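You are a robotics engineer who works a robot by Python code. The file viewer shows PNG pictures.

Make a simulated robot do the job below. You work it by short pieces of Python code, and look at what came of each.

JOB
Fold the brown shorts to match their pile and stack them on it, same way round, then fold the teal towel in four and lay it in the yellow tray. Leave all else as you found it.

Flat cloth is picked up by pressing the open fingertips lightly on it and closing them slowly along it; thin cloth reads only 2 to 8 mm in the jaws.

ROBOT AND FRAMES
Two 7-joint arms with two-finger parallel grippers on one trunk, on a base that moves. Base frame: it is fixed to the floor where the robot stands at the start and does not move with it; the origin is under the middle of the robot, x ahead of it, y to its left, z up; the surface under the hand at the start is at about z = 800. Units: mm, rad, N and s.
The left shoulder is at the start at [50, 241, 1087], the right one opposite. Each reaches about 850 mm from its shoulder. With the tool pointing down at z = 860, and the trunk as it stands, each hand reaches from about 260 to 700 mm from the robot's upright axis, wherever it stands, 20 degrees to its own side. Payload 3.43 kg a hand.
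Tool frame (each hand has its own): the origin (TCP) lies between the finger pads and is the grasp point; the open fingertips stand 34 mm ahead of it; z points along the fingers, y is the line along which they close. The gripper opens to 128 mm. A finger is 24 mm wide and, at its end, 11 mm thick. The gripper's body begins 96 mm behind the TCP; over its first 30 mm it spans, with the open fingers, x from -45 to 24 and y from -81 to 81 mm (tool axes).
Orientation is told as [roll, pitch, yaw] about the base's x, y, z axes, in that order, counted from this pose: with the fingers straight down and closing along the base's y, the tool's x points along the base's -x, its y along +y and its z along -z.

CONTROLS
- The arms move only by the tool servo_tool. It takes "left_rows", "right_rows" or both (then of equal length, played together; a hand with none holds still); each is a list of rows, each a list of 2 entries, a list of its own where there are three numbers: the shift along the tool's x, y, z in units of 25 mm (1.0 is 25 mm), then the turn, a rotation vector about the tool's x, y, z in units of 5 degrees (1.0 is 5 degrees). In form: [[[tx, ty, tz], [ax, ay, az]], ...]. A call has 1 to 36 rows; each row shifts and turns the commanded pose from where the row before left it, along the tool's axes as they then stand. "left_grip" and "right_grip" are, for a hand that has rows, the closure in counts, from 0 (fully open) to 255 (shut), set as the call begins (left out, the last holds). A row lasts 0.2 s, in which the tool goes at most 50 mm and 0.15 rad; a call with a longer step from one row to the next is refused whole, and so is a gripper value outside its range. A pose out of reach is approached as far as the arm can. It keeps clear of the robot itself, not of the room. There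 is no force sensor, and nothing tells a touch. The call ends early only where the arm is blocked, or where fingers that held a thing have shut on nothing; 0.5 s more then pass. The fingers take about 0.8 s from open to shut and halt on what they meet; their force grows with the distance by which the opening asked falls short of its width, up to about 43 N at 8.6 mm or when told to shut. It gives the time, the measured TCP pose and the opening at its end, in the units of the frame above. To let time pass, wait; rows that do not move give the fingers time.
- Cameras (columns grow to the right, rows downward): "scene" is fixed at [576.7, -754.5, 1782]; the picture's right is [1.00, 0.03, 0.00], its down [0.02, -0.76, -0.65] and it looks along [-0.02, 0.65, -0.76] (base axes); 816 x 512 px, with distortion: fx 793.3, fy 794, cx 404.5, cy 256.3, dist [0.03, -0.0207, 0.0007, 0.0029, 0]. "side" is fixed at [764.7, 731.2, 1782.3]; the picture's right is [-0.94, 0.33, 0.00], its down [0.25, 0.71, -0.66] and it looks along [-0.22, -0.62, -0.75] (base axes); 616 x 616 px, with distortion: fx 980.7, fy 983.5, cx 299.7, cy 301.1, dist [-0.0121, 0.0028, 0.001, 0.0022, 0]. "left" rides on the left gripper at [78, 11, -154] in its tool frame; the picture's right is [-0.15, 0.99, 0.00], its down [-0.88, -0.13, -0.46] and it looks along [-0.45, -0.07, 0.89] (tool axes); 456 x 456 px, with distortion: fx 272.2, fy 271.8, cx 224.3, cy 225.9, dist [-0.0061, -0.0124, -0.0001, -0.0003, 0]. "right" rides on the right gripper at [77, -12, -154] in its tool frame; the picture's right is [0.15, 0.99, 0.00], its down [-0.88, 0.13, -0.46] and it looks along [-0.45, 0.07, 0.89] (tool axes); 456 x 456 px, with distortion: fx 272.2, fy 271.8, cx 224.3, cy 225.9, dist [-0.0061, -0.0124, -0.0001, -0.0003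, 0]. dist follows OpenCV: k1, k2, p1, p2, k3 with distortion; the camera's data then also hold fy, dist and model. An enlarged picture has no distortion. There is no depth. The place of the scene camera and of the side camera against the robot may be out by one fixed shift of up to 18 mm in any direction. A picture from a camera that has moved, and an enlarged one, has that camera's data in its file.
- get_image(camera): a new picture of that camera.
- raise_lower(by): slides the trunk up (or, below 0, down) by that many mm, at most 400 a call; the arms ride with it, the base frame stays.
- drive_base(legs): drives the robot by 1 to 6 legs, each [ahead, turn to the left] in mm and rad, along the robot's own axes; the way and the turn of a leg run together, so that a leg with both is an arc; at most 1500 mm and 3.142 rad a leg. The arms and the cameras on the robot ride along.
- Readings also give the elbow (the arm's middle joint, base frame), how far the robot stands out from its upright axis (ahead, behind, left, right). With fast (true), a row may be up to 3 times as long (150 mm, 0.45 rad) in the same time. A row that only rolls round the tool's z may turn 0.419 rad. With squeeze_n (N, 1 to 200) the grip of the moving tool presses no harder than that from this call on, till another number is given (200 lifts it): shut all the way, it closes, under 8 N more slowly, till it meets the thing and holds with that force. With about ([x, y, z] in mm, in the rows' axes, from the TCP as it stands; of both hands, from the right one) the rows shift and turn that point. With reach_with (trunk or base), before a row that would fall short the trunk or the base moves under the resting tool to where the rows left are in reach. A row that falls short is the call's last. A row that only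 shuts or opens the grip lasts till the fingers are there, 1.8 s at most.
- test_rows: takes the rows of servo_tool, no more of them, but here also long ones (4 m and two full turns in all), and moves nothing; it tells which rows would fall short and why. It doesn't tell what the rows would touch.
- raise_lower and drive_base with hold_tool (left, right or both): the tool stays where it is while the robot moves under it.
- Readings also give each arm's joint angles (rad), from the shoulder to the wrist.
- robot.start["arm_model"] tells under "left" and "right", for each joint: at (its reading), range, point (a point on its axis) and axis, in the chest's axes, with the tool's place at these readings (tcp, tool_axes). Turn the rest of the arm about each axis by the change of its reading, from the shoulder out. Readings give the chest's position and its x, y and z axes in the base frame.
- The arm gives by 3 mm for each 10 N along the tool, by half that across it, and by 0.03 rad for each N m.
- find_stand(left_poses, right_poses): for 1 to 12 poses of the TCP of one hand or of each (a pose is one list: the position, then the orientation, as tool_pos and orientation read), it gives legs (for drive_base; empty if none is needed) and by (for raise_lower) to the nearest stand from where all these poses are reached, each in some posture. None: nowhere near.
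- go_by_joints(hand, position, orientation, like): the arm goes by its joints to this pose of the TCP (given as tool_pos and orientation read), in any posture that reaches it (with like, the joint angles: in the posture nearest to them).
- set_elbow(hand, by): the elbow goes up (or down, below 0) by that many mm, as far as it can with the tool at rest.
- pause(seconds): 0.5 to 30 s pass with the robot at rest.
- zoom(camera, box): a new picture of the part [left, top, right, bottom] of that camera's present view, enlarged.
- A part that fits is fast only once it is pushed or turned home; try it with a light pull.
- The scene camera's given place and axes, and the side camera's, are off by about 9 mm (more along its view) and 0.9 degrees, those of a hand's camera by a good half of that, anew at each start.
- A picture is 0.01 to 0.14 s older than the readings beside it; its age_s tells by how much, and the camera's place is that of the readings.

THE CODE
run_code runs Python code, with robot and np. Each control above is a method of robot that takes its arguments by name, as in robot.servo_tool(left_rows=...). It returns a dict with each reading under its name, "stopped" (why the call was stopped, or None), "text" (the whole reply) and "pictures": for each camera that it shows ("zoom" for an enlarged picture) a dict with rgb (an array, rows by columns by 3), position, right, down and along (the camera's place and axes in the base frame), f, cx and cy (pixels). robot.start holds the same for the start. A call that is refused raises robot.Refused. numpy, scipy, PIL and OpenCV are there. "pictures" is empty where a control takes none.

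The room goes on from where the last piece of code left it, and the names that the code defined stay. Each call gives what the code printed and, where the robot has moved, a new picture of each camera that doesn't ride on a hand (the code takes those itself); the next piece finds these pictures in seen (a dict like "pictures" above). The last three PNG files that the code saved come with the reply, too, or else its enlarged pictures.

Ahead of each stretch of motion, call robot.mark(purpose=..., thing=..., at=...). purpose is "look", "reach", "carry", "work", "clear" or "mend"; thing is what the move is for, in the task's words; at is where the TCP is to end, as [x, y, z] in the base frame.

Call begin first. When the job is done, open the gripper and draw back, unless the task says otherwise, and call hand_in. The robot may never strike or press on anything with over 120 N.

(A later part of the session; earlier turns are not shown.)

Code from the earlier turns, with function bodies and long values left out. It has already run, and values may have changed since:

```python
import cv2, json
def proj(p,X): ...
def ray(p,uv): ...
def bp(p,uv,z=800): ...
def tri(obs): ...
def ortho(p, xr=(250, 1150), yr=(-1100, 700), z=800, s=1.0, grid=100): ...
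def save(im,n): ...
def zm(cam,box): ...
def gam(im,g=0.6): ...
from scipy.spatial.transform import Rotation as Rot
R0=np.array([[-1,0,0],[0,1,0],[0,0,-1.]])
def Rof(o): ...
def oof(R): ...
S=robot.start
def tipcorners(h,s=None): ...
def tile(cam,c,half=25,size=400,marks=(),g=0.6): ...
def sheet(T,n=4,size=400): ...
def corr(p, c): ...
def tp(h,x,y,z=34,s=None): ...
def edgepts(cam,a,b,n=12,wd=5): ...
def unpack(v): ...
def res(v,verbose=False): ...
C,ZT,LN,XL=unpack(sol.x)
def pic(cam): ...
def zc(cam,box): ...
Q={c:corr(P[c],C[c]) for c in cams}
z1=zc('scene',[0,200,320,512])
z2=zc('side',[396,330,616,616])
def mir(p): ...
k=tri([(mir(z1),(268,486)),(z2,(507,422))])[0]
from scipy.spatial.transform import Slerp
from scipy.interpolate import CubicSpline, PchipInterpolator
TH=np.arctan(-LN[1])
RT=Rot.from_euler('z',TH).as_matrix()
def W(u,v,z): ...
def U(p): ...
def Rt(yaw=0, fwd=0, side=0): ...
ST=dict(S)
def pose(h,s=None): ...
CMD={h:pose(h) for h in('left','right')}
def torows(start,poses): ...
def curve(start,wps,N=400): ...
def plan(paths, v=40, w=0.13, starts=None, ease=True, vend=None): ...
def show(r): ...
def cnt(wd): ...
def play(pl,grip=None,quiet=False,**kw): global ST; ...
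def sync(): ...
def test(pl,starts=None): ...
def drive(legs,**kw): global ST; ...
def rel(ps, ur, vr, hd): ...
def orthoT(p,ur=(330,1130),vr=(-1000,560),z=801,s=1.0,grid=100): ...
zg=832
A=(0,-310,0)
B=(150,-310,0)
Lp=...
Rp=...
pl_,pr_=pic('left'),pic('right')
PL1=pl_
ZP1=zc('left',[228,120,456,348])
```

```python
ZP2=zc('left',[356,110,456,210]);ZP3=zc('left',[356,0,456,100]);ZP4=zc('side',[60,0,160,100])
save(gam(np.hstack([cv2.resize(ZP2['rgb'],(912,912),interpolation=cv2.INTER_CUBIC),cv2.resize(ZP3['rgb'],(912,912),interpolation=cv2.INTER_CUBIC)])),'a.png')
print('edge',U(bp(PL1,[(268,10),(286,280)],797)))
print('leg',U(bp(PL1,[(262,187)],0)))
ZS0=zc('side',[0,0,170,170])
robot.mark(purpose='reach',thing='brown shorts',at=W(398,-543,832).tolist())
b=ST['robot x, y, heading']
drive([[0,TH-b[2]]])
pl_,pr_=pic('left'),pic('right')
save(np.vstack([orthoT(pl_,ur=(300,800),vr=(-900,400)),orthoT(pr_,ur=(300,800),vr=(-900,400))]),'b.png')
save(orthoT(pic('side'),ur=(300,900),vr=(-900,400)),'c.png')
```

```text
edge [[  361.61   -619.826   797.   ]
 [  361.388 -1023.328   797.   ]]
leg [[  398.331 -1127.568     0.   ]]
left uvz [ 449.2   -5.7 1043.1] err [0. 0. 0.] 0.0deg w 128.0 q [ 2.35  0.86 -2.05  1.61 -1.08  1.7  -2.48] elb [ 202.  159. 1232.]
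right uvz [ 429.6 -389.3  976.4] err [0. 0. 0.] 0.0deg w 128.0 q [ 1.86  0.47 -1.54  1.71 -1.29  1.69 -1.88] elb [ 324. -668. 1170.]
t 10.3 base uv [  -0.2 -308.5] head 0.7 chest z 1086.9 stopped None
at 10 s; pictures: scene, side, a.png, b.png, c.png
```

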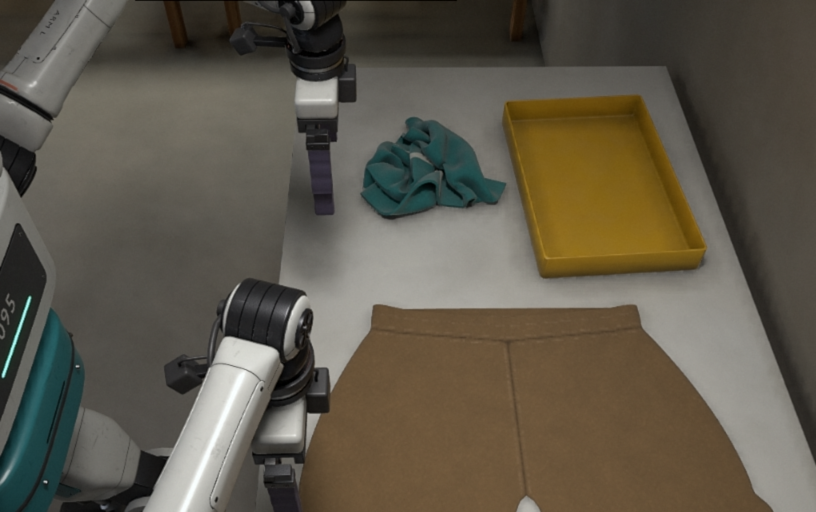

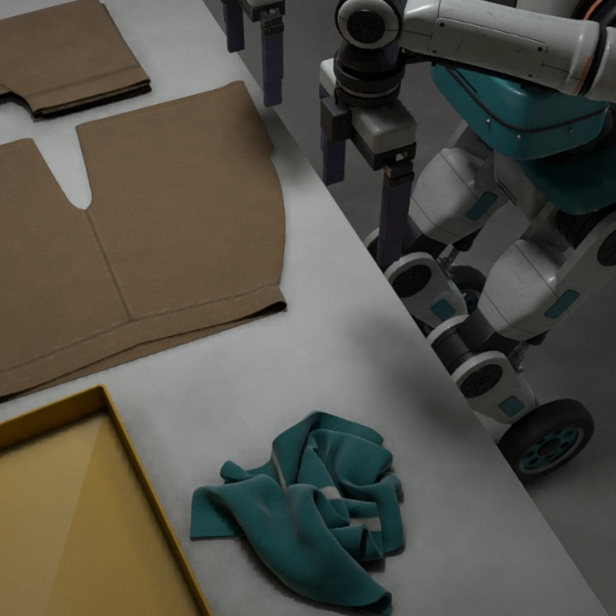

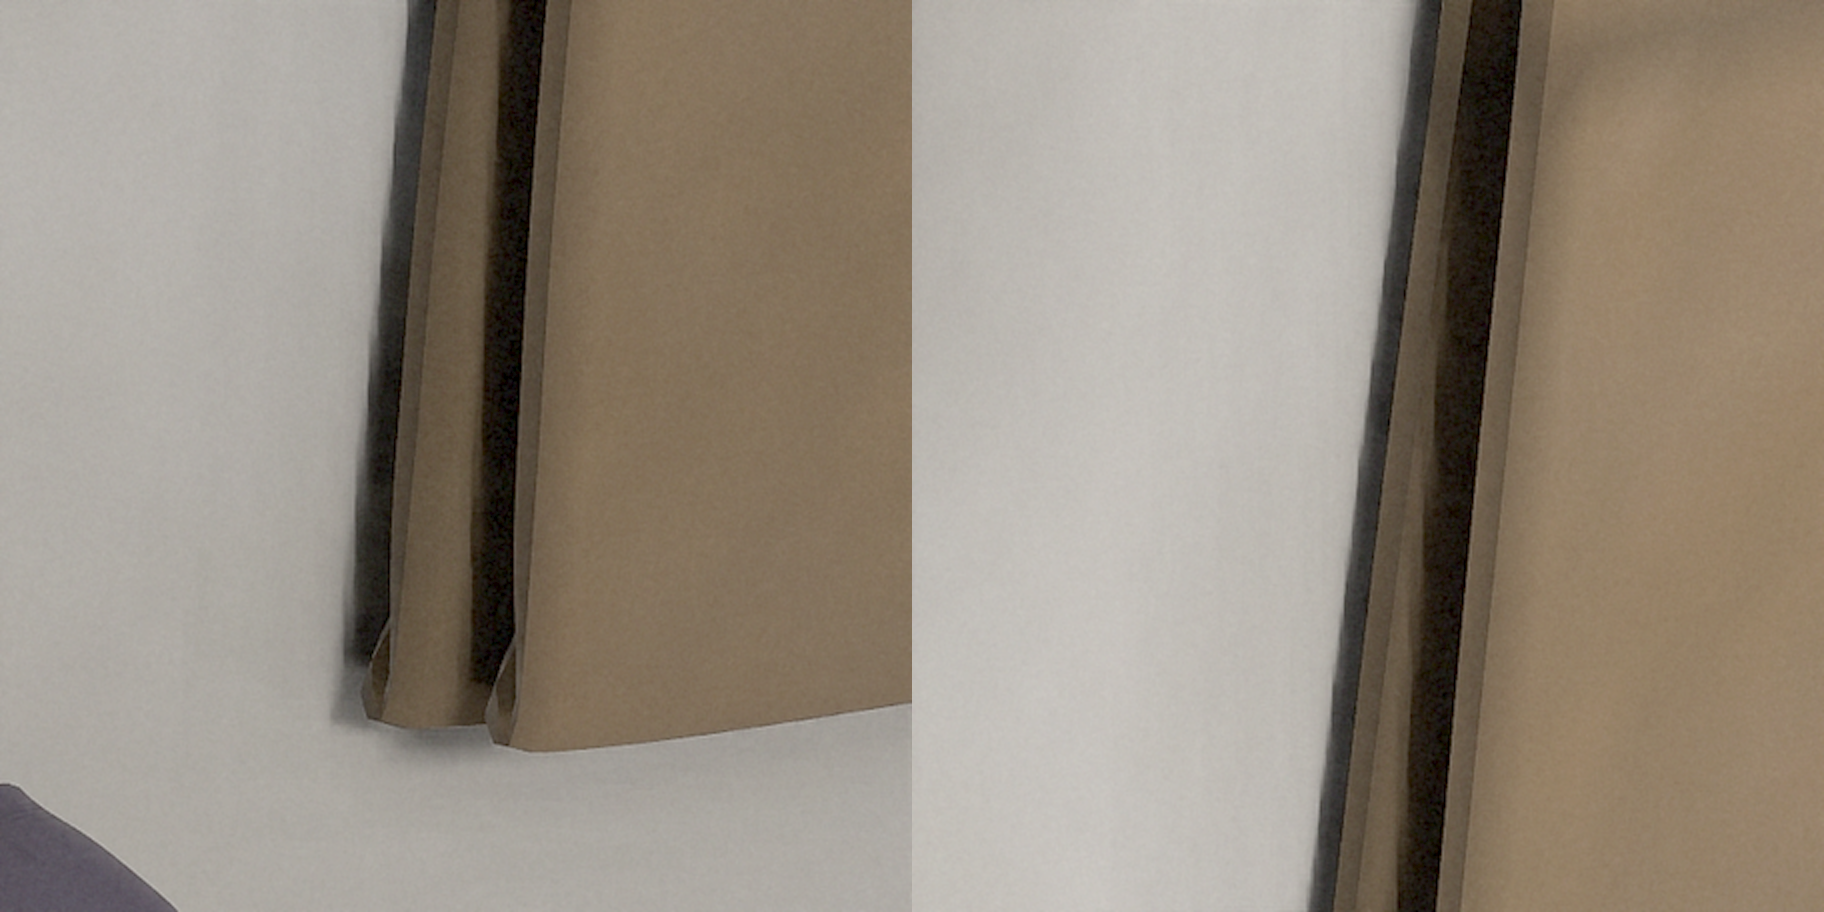

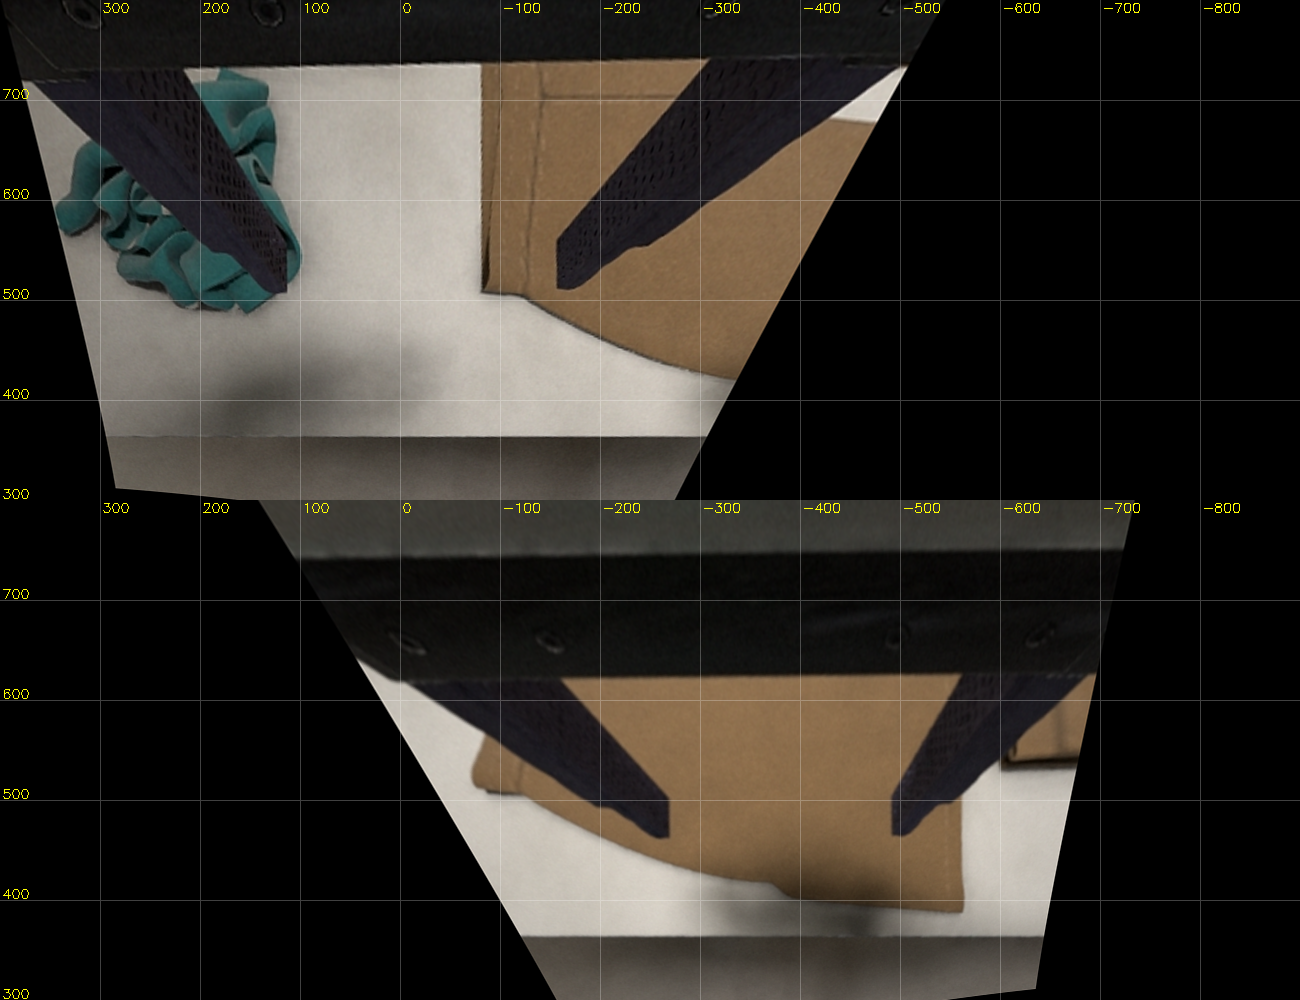

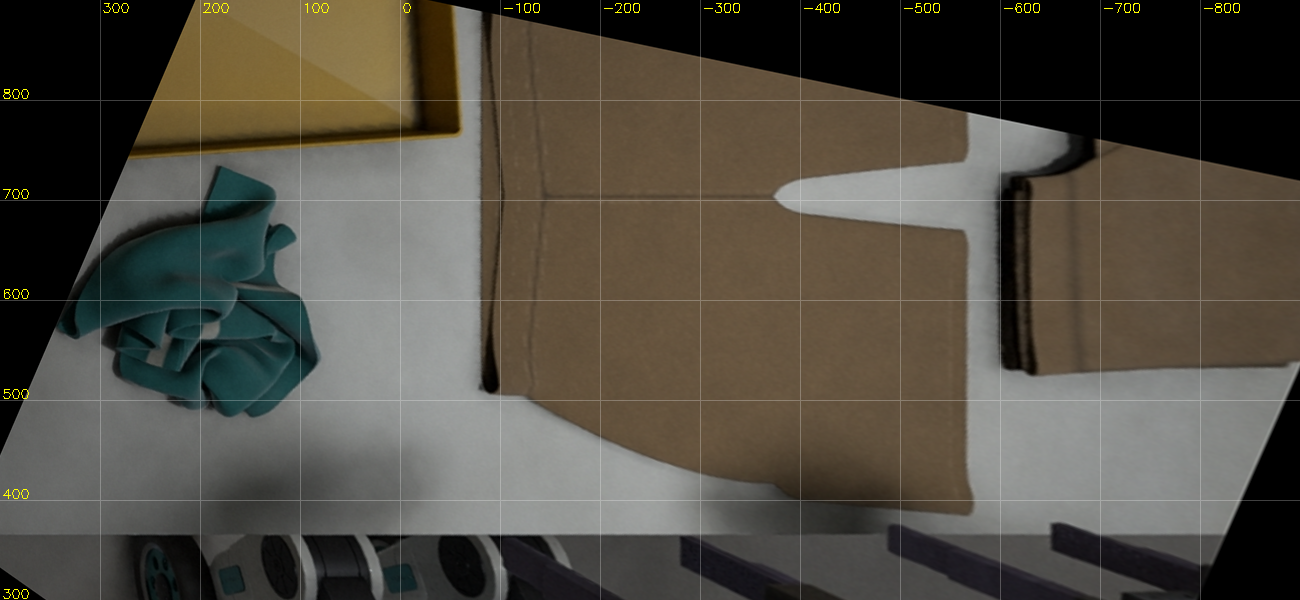

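```python
robot.mark(purpose='reach',thing='brown shorts',at=W(399,-542,832).tolist())
pl=plan({'left':[(W(516,-98,900),Rt(88)),(W(519,-102,860),Rt(90))],'right':[(W(400,-536,895),Rt(-88)),(W(399,-542,860),Rt(-90))]})
r=play(pl,grip={'left':cnt(45),'right':cnt(45)})
def hands(n='a.png',box=None,g=.8):
    ps=[zc(h,box) if box else pic(h) for h in('left','right')]
    save(cv2.resize(gam(np.hstack([p['rgb'] for p in ps]),g),None,fx=2,fy=2,interpolation=cv2.INTER_CUBIC),n);return ps
ps=hands()
save(np.hstack([orthoT(ps[0],ur=(440,600),vr=(-200,-40),s=4,grid=20,z=805),orthoT(ps[1],ur=(330,490),vr=(-620,-460),s=4,grid=20,z=803)]),'b.png')
```

```text
left uvz [ 518.9 -101.7  859.4] err [-0.1  0.3 -0.6] 0.3deg w 44.6 q [ 1.98  0.54 -2.18  1.48 -1.16  1.24 -0.82] elb [ 299.   81. 1187.]
right uvz [ 399.2 -541.9  859.3] err [ 0.2  0.1 -0.7] 0.4deg w 45.0 q [ 1.76  0.99 -1.77  2.05 -1.49  1.48 -0.52] elb [ 237. -794. 1119.]
t 13.7 base uv [  -0.2 -308.5] head 0.7 chest z 1087.8 stopped None
at 14 s; pictures: scene, side, a.png, b.png
```

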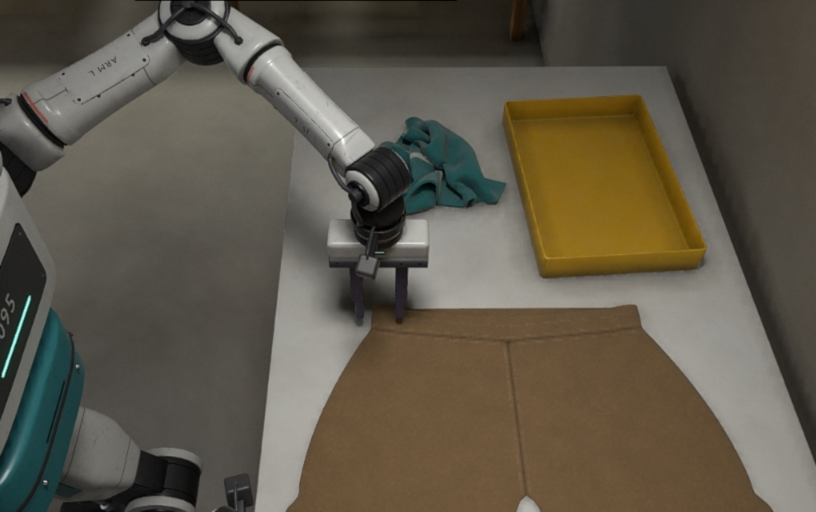

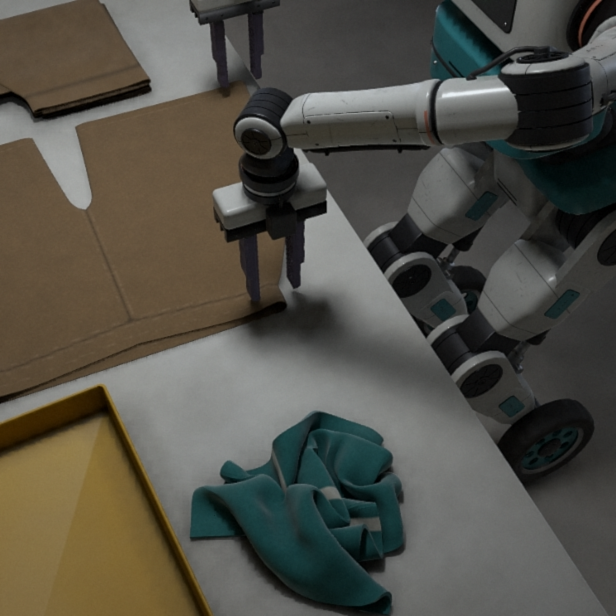

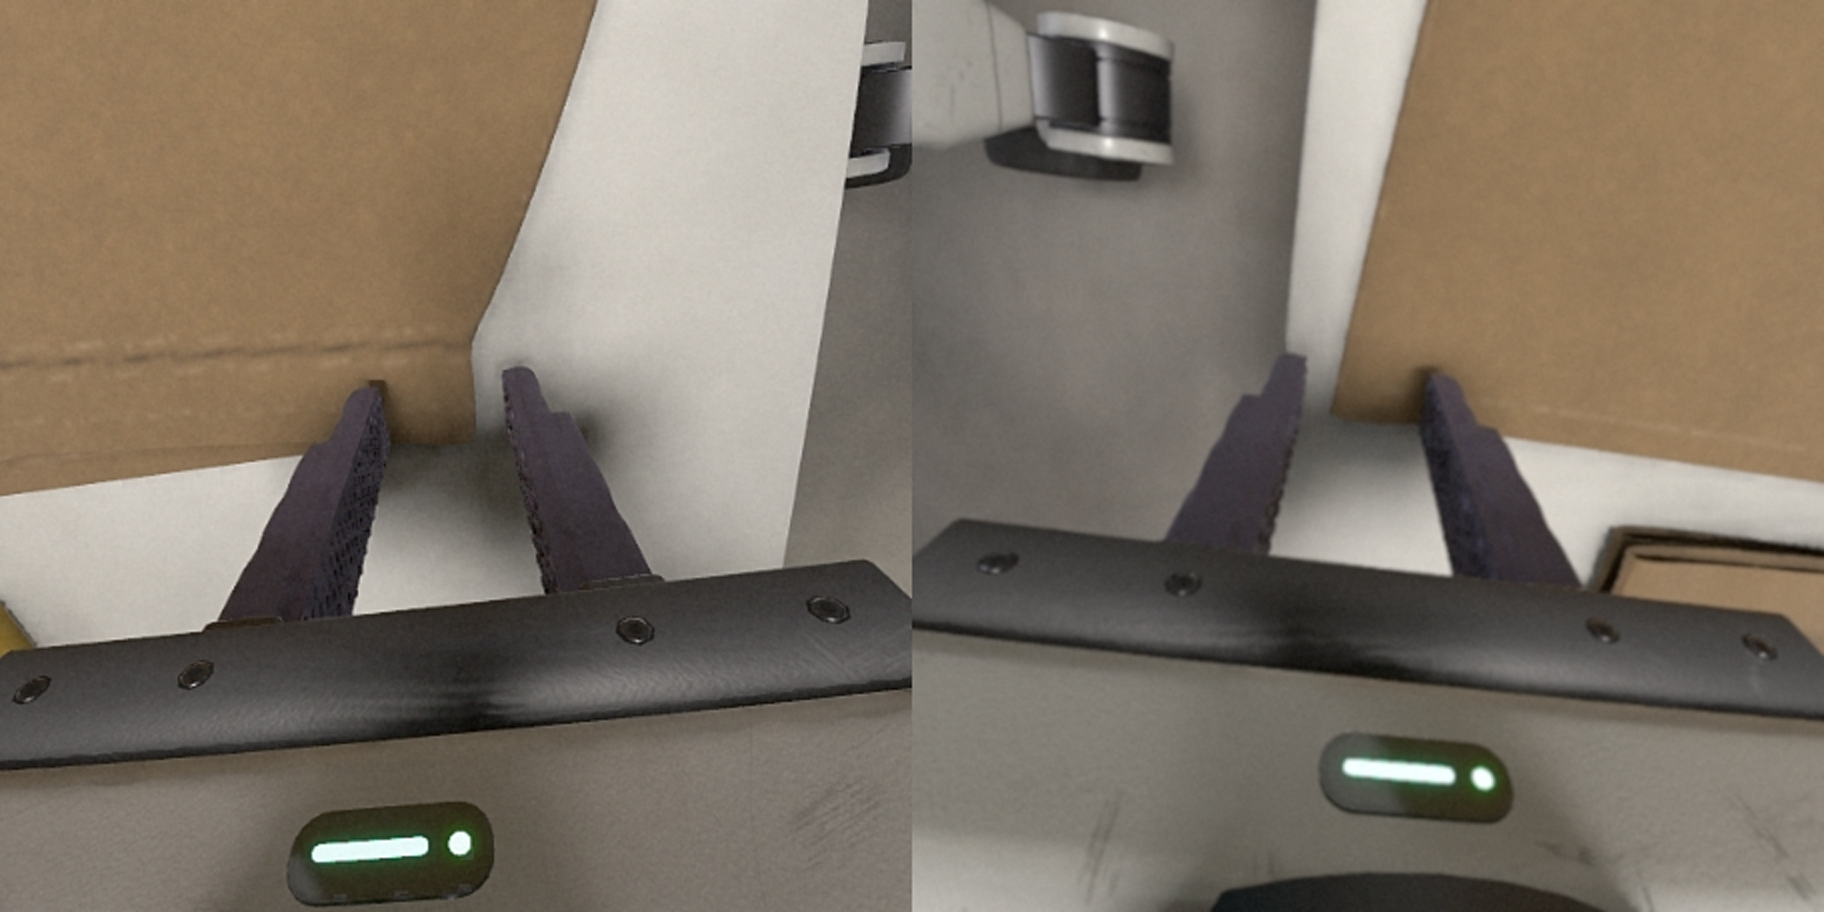

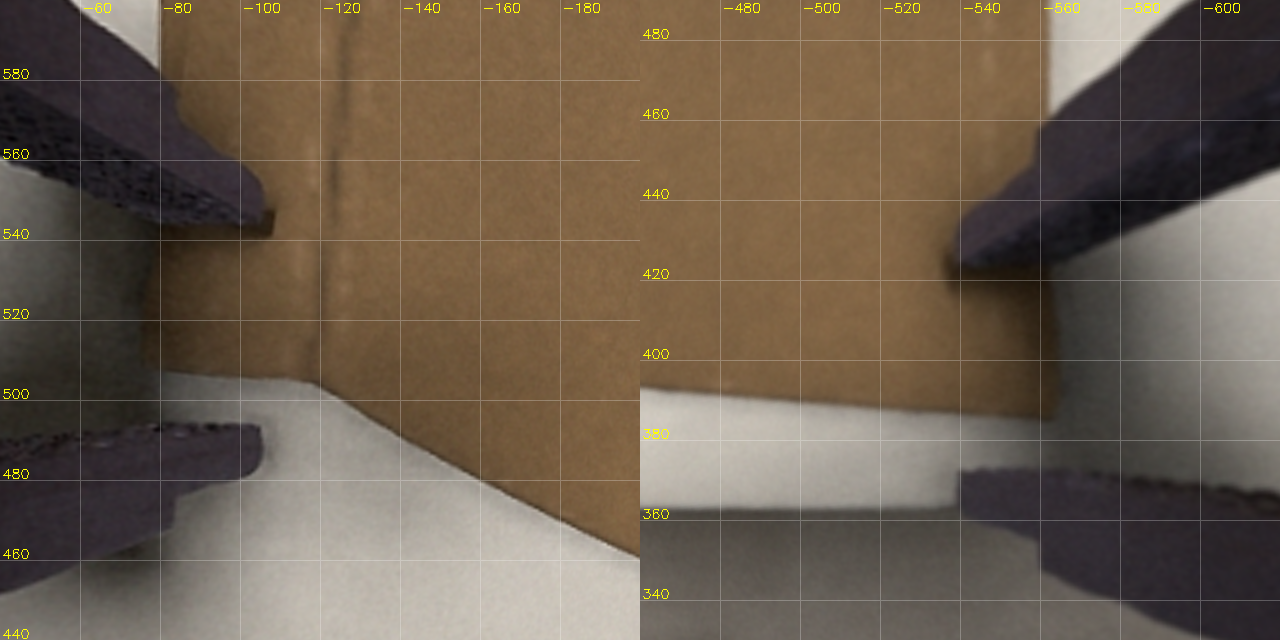

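```python
r=play(plan({'left':[(W(519,-102,831),Rt(90))],'right':[(W(399,-542,831),Rt(-90))]},v=12))
ps=hands(box=[140,130,310,300])
save(gam(np.hstack([zc('side',[225,255,325,355])['rgb'],zc('side',[195,40,295,140])['rgb']])),'b.png')
```

```text
left uvz [ 518.9 -101.9  837.3] err [-0.1  0.1  6.3] 0.6deg w 44.3 q [ 1.94  0.53 -2.19  1.49 -1.2   1.19 -0.8 ] elb [ 303.   81. 1176.]
right uvz [ 399.1 -541.6  836.1] err [0.1 0.4 5.1] 0.7deg w 45.0 q [ 1.71  0.99 -1.79  2.06 -1.56  1.44 -0.5 ] elb [ 239. -794. 1110.]
t 15.3 base uv [  -0.2 -308.5] head 0.7 chest z 1087.9 stopped None
at 15 s; pictures: scene, side, a.png, b.png
```

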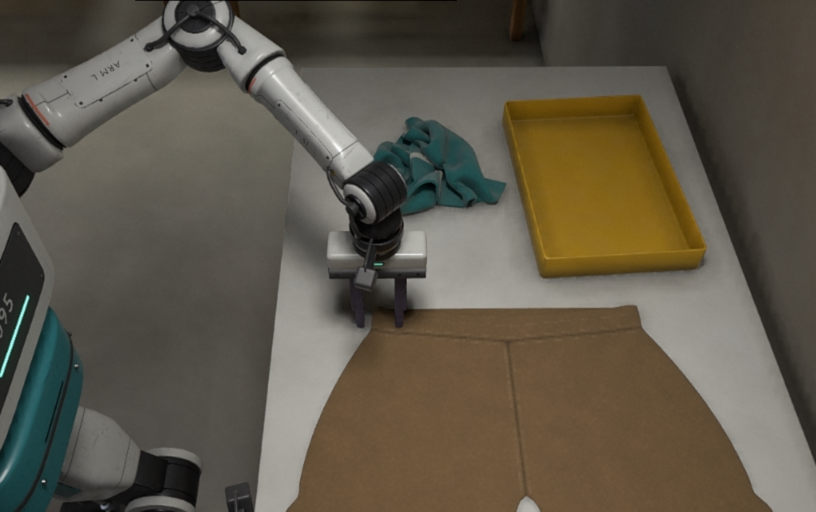

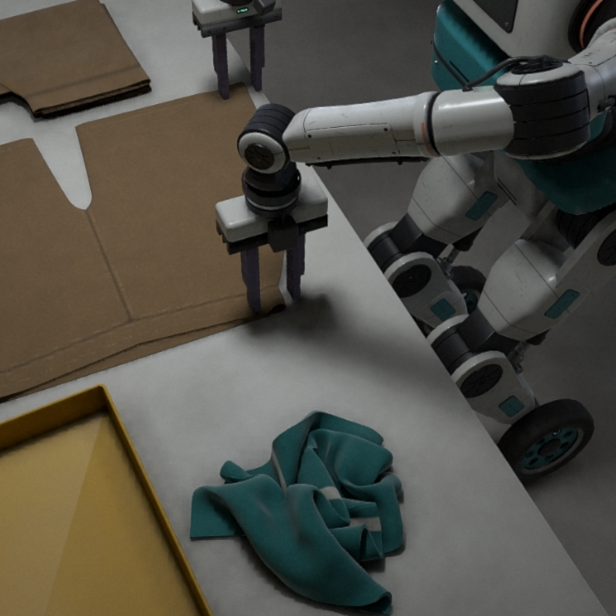

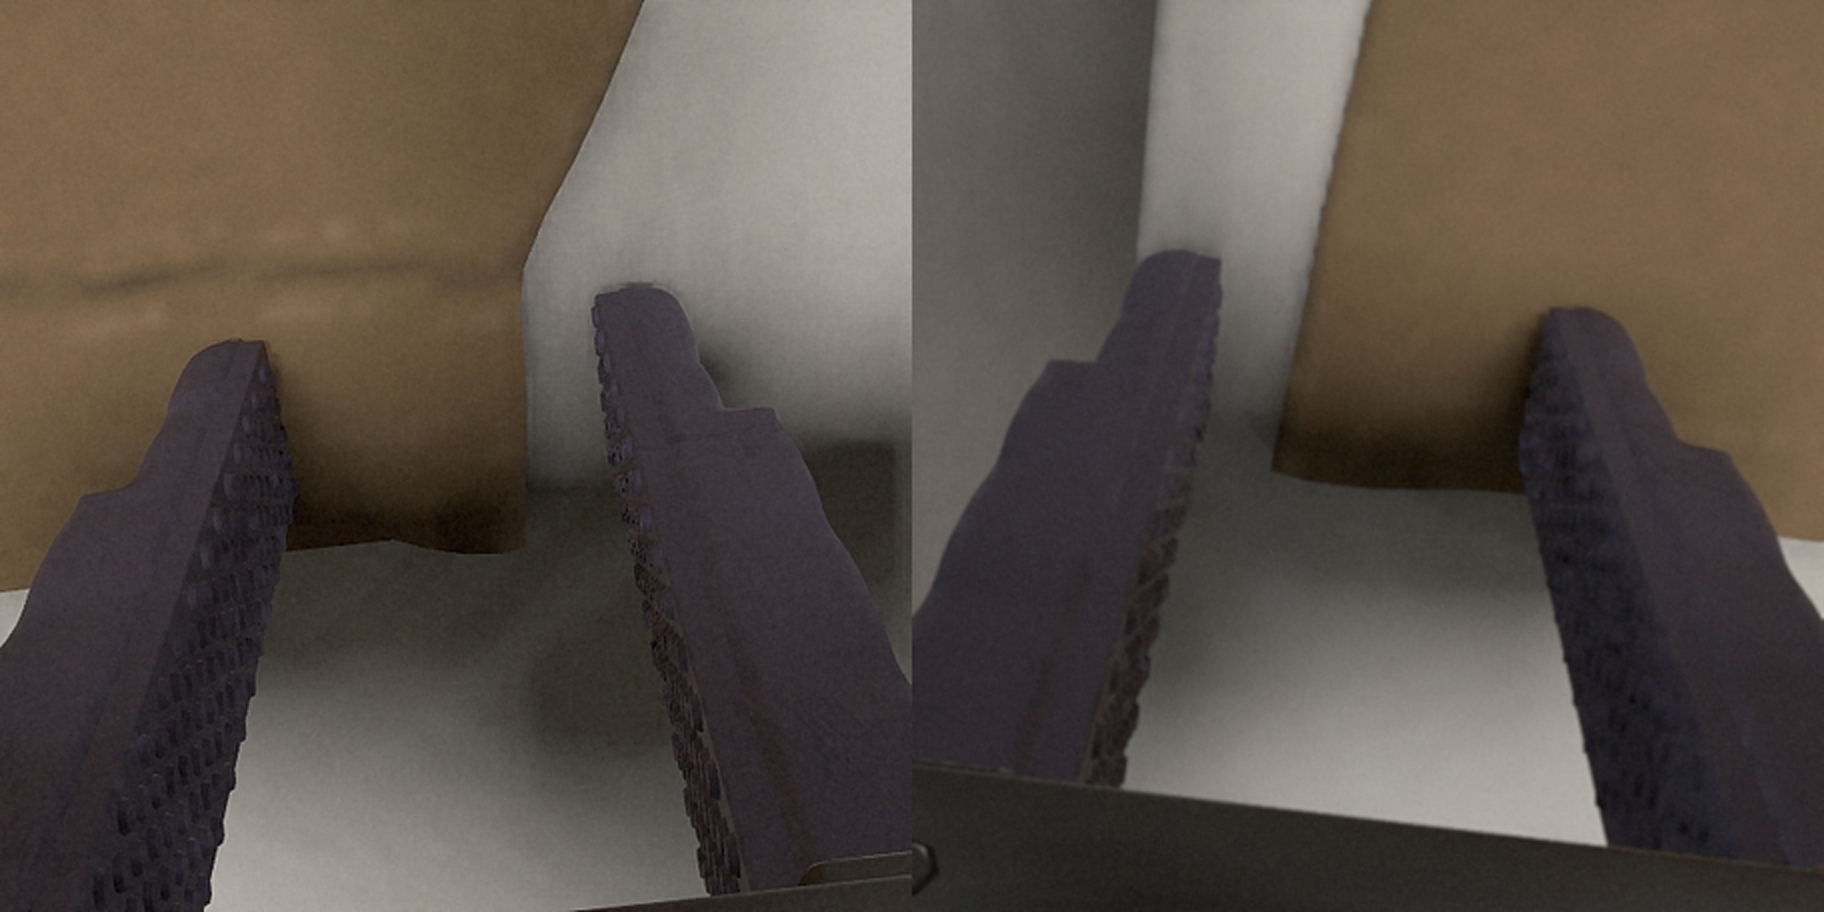

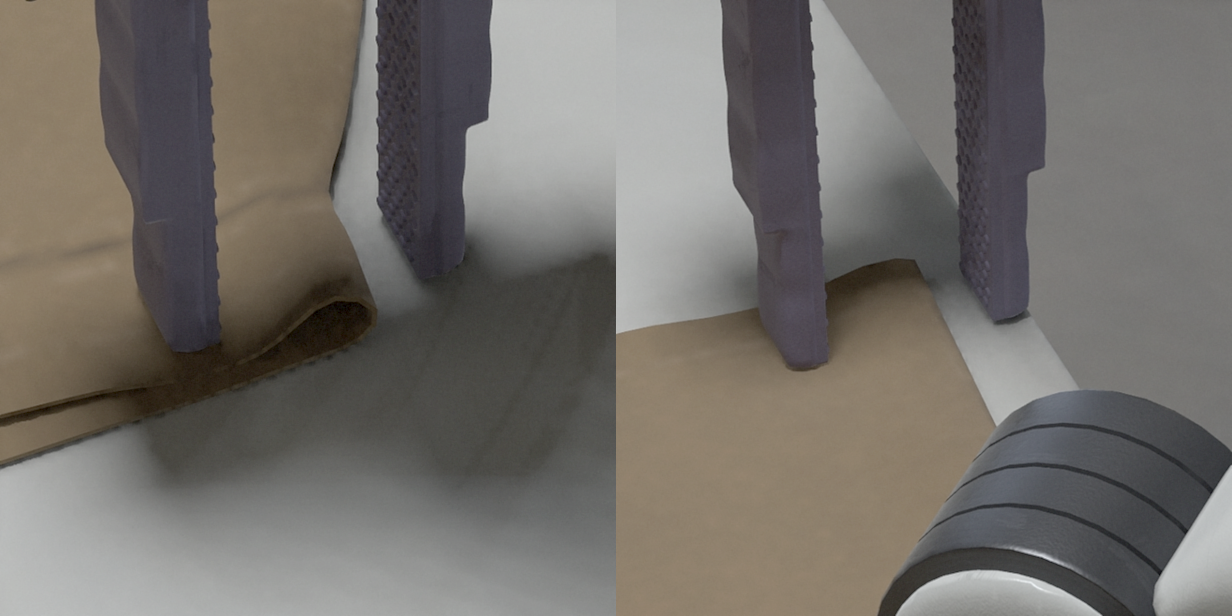

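```python
ZT=800
pl={'left':[(W(519,-102,834.5),Rt(90))]*6,'right':[(W(399,-542,834),Rt(-90))]*6}
r=play(pl,grip={'left':255,'right':255},squeeze_n=30)
ps=hands(box=[140,130,310,300])
save(gam(np.hstack([zc('side',[225,255,325,355])['rgb'],zc('side',[195,40,295,140])['rgb']])),'b.png')
```

```text
left uvz [ 519.9 -102.6  838.2] err [ 0.9 -0.6  3.7] 0.7deg w 4.3 q [ 1.94  0.54 -2.19  1.49 -1.2   1.19 -0.8 ] elb [ 302.   81. 1176.]
right uvz [ 400.7 -541.1  836.7] err [1.7 0.9 2.7] 0.5deg w 3.1 q [ 1.71  0.98 -1.79  2.05 -1.56  1.44 -0.5 ] elb [ 240. -793. 1110.]
t 17.2 base uv [  -0.2 -308.5] head 0.7 chest z 1087.8 stopped None
at 17 s; pictures: scene, side, a.png, b.png
```

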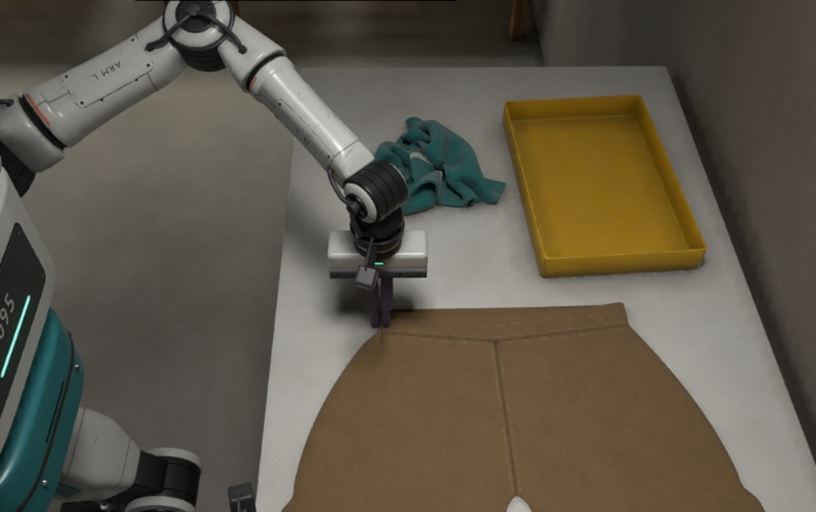

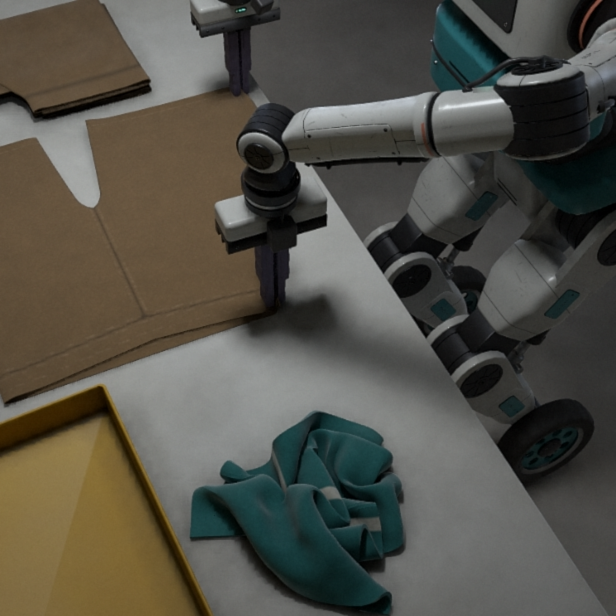

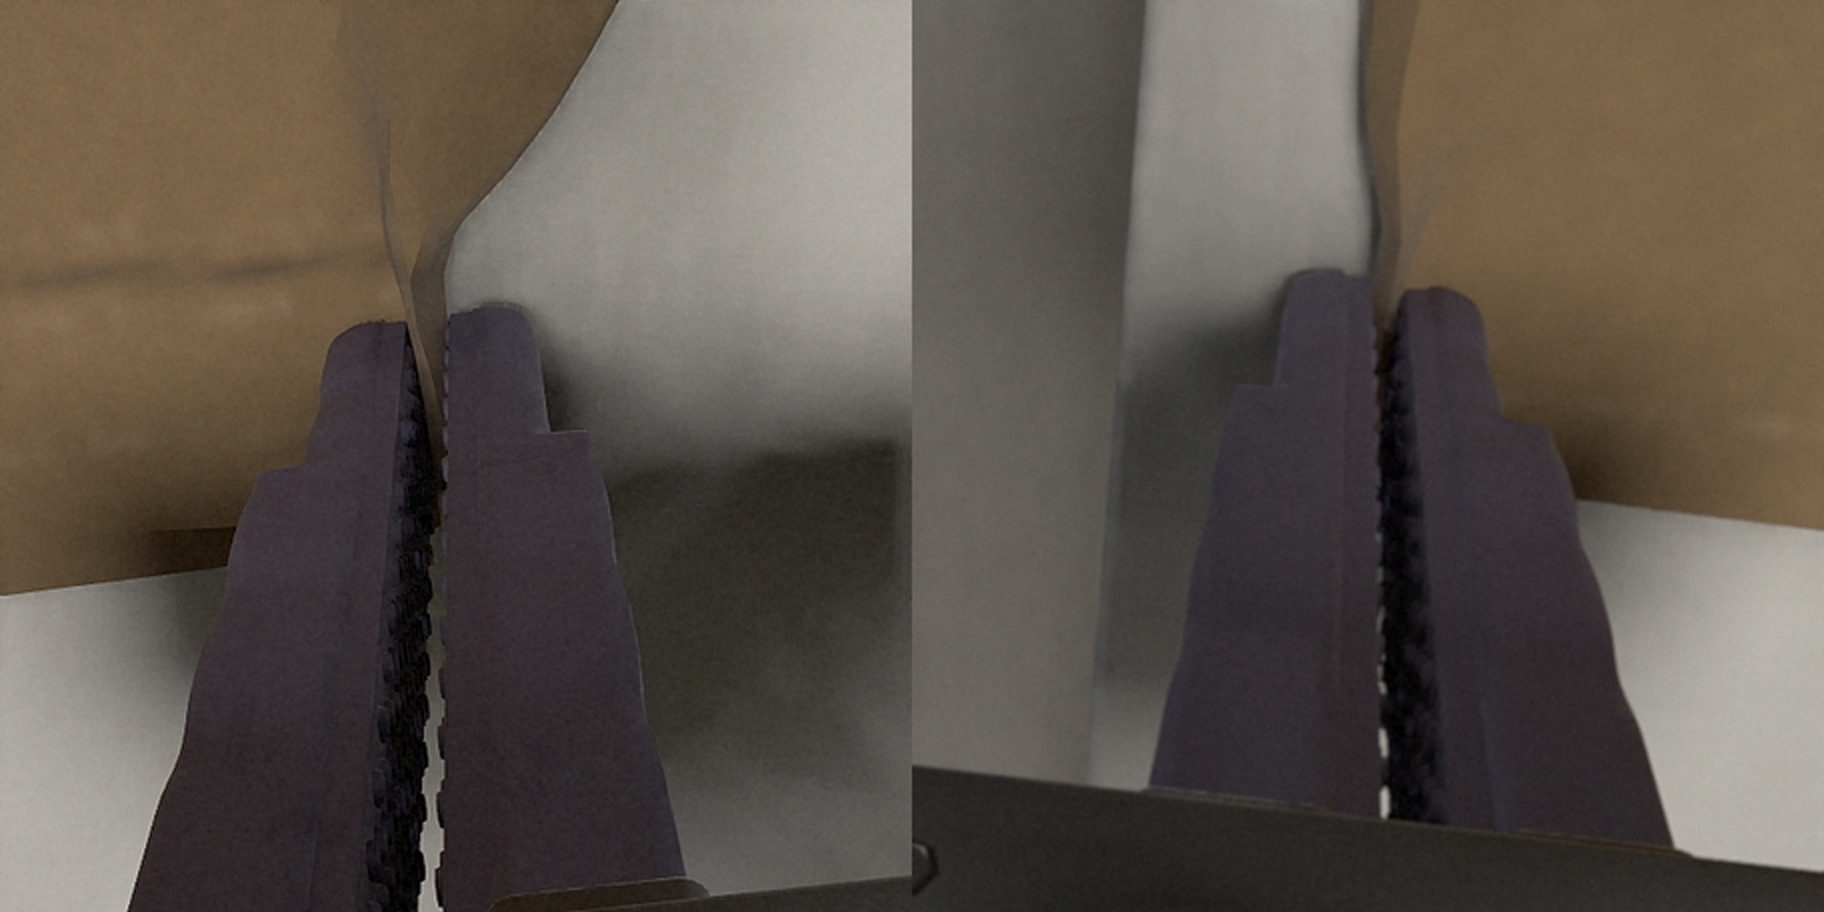

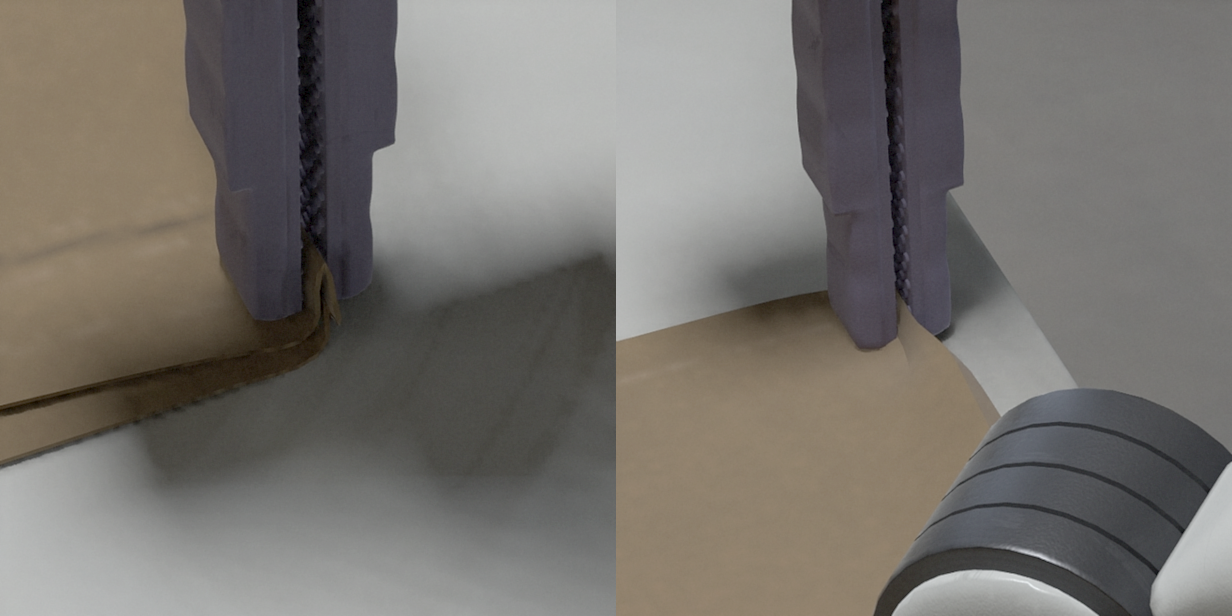

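```python
def tipP(u,v,z,R): return (W(u,v,z)-R[:,2]*34,R)
robot.mark(purpose='work',thing='brown shorts',at=W(300,-541,965).tolist())
pl=plan({'left':[tipP(505,-102,828,Rt(90)),tipP(385,-102,878,Rt(90,-12))],'right':[tipP(384,-541,838,Rt(-90)),tipP(290,-541,933,Rt(-90,-15))]},v=24)
r=play(pl,squeeze_n=200)
def maps(n='b.png',ur=(250,1100),vr=(-800,100),z=803,s=1):
    a=orthoT(pic('scene'),ur,vr,z,s);b=orthoT(pic('side'),ur,vr,z,s);save(np.hstack([a,b]),n)
maps();ps=hands()
```

```text
left uvz [ 392.  -101.5  911.3] err [-0.1  0.5  0. ] 0.1deg w 4.0 q [ 2.15  0.7  -2.15  1.84 -1.01  1.43 -0.67] elb [ 255.  124. 1215.]
right uvz [ 299.5 -541.1  965.6] err [ 0.7 -0.1 -0.2] 0.4deg w 3.1 q [ 1.96  1.04 -1.64  2.14 -1.02  1.79 -0.4 ] elb [ 216. -803. 1153.]
t 19.4 base uv [  -0.2 -308.5] head 0.7 chest z 1087.5 stopped None
at 20 s; pictures: scene, side, b.png, a.png
```

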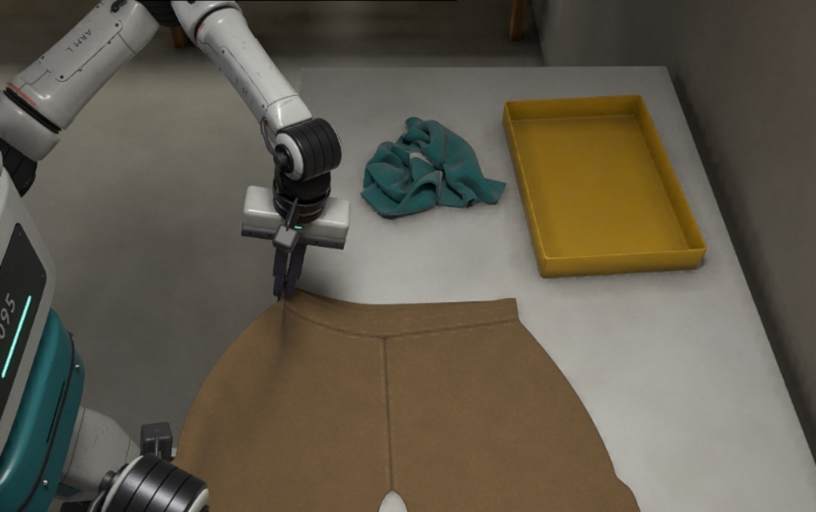

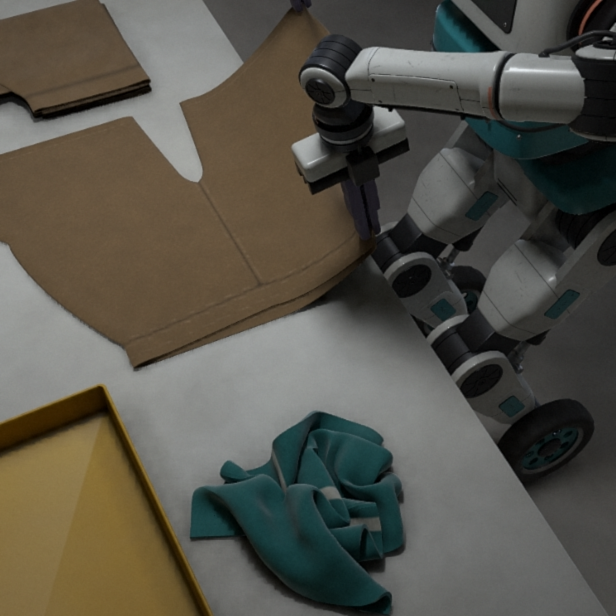

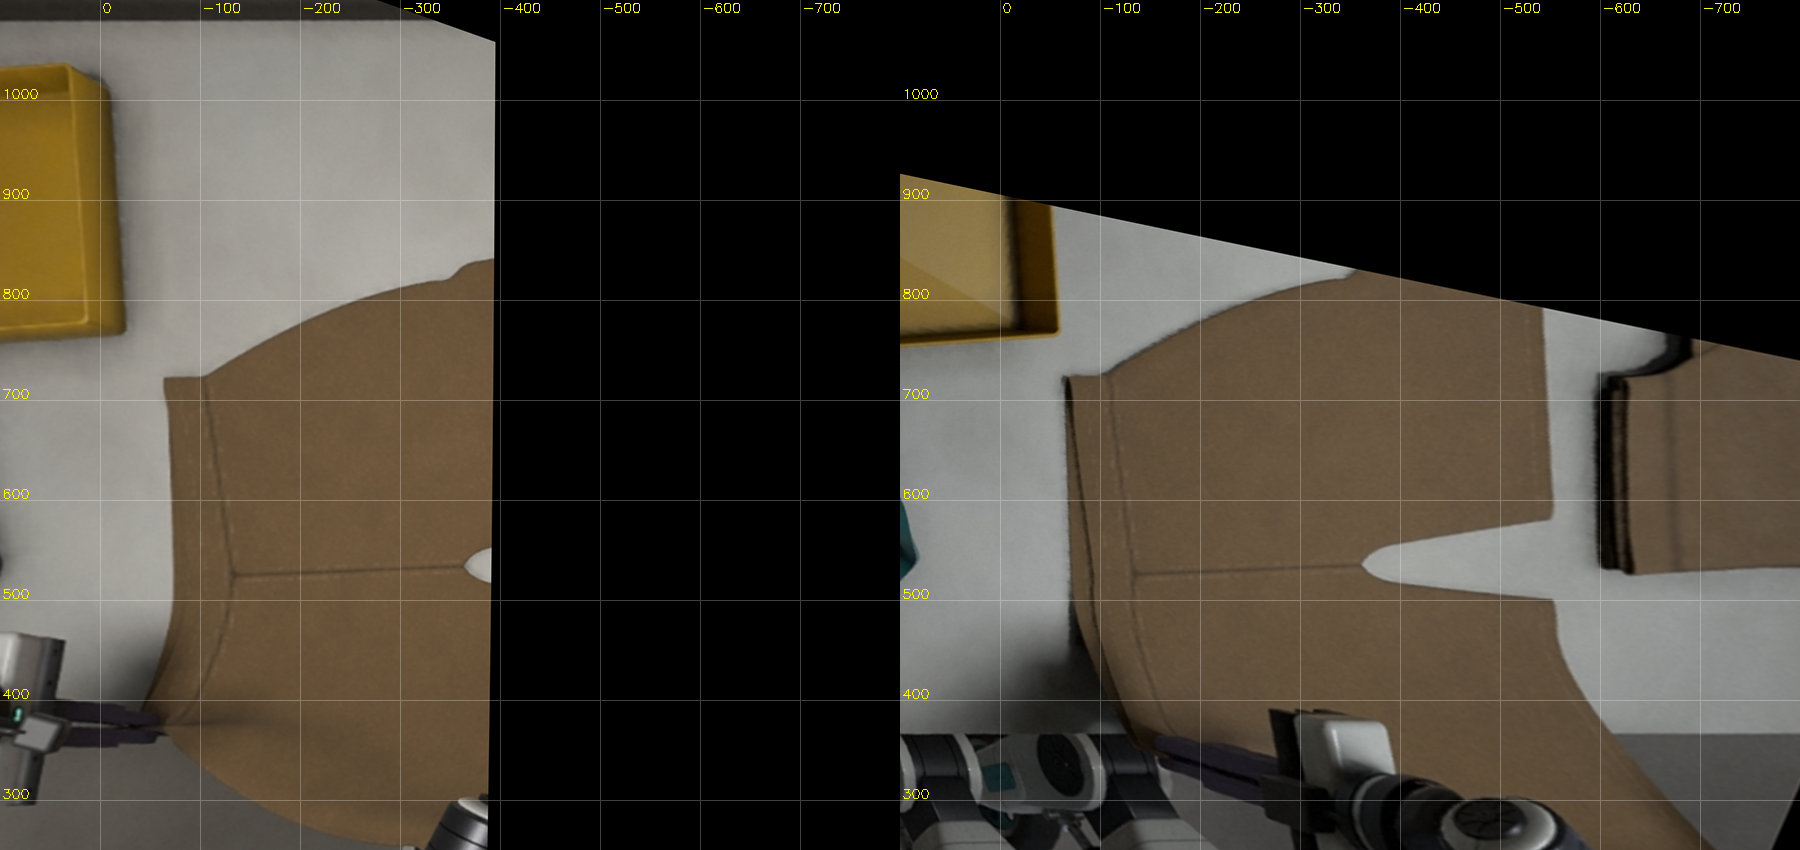

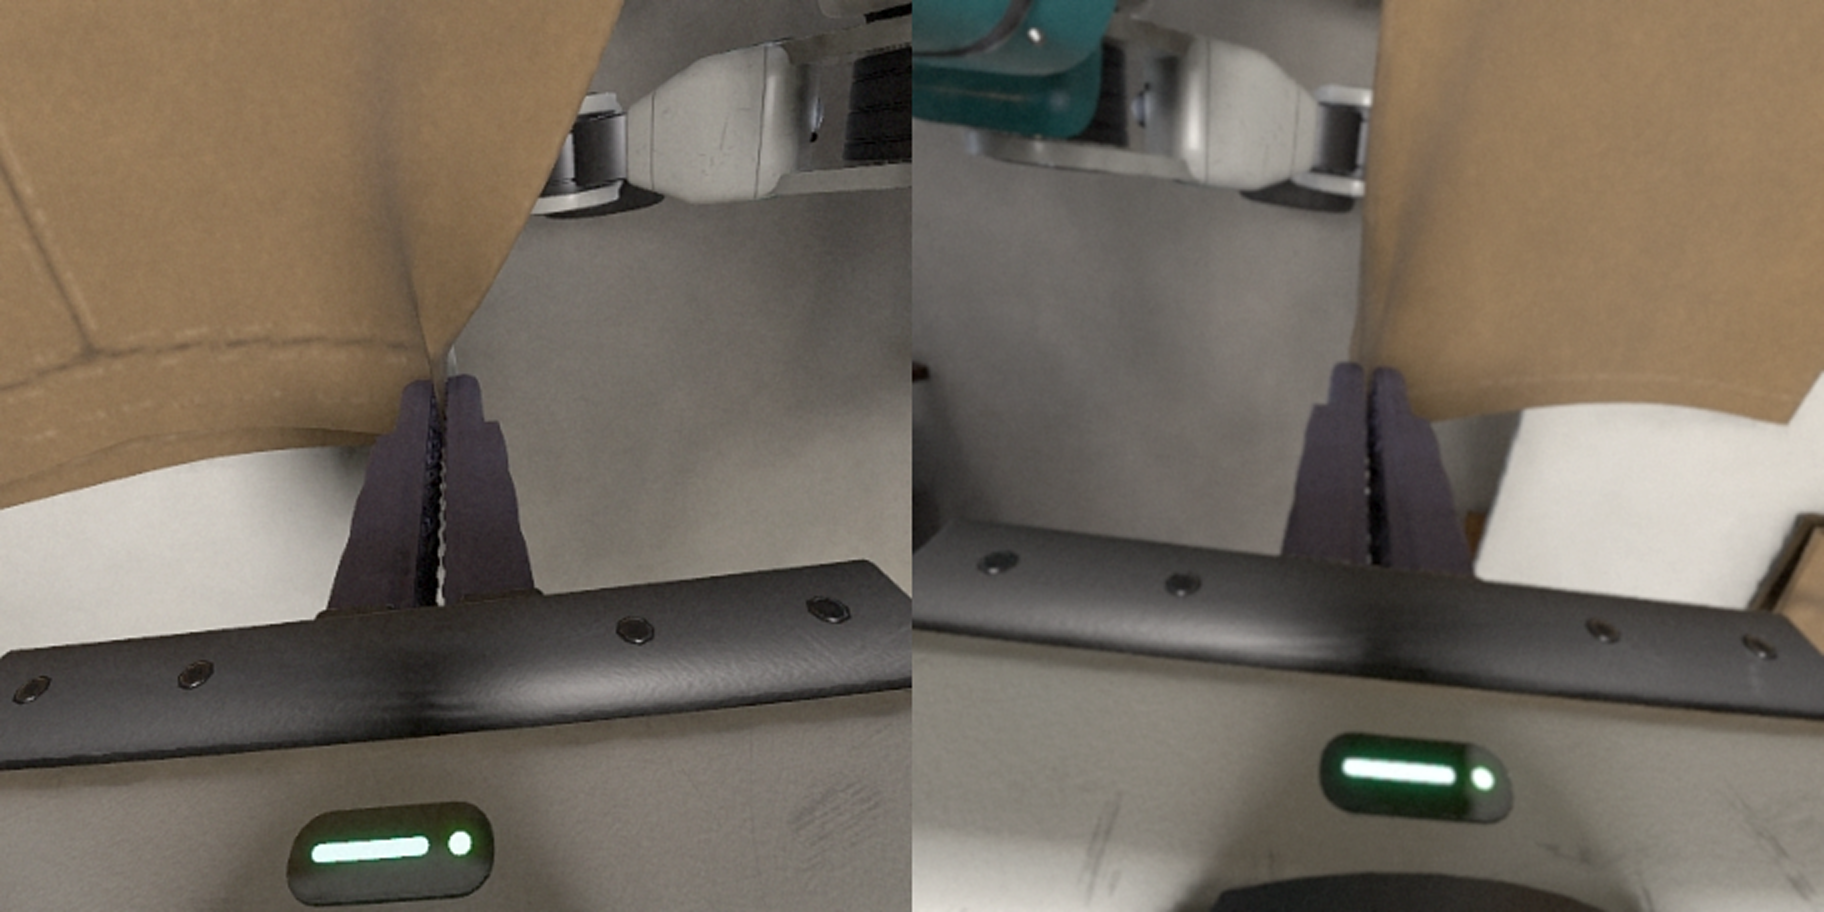

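```python
so=np.array([535,-362.]);sa=np.radians(2.4)
def sh(a,b): return so+a*np.array([np.cos(sa),np.sin(sa)])+b*np.array([-np.sin(sa),np.cos(sa)])
def sP(a,b,h,R): return tipP(*sh(a,b),803+h,R)
robot.mark(purpose='work',thing='brown shorts',at=W(826,-518,845).tolist())
pl=plan({'left':[sP(-115,270,105,Rt(91,-18)),sP(-86,270,126,Rt(92,-24))],'right':[sP(-180,-167,200,Rt(-89,-20)),sP(-86,-167,250,Rt(-88,-24))]},v=34)
r=play(pl)
if not r['stopped']:
    drive([[172,np.radians(1)]])
maps();ps=hands()
```

```text
left uvz [451.8 -96.5 960. ] err [ 0.2 -0.7 -0.1] 0.2deg w 4.0 q [ 2.06  0.48 -2.13  1.28 -0.81  1.76 -0.9 ] elb [ 297.   63. 1212.]
right uvz [ 470.6 -532.3 1084. ] err [ 0.7  0.1 -0.1] 0.4deg w 3.1 q [ 2.27  0.35 -2.31  0.97 -0.62  2.01 -1.16] elb [ 286. -637. 1269.]
t 21.6 base uv [  -0.2 -308.5] head 0.7 chest z 1087.7 stopped None
left uvz [618.8 -85.  960. ] err [0. 0. 0.] 0.0deg w 4.0 q [ 2.06  0.48 -2.13  1.28 -0.81  1.76 -0.9 ] elb [ 461.   72. 1213.]
right uvz [ 645.4 -520.7 1083.8] err [0. 0. 0.] 0.0deg w 3.1 q [ 2.27  0.35 -2.3   0.97 -0.62  2.01 -1.16] elb [ 462. -629. 1269.]
t 23.4 base uv [ 166.5 -302.5] head 2.0 chest z 1087.6 stopped None
at 25 s; pictures: scene, side, b.png, a.png
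```

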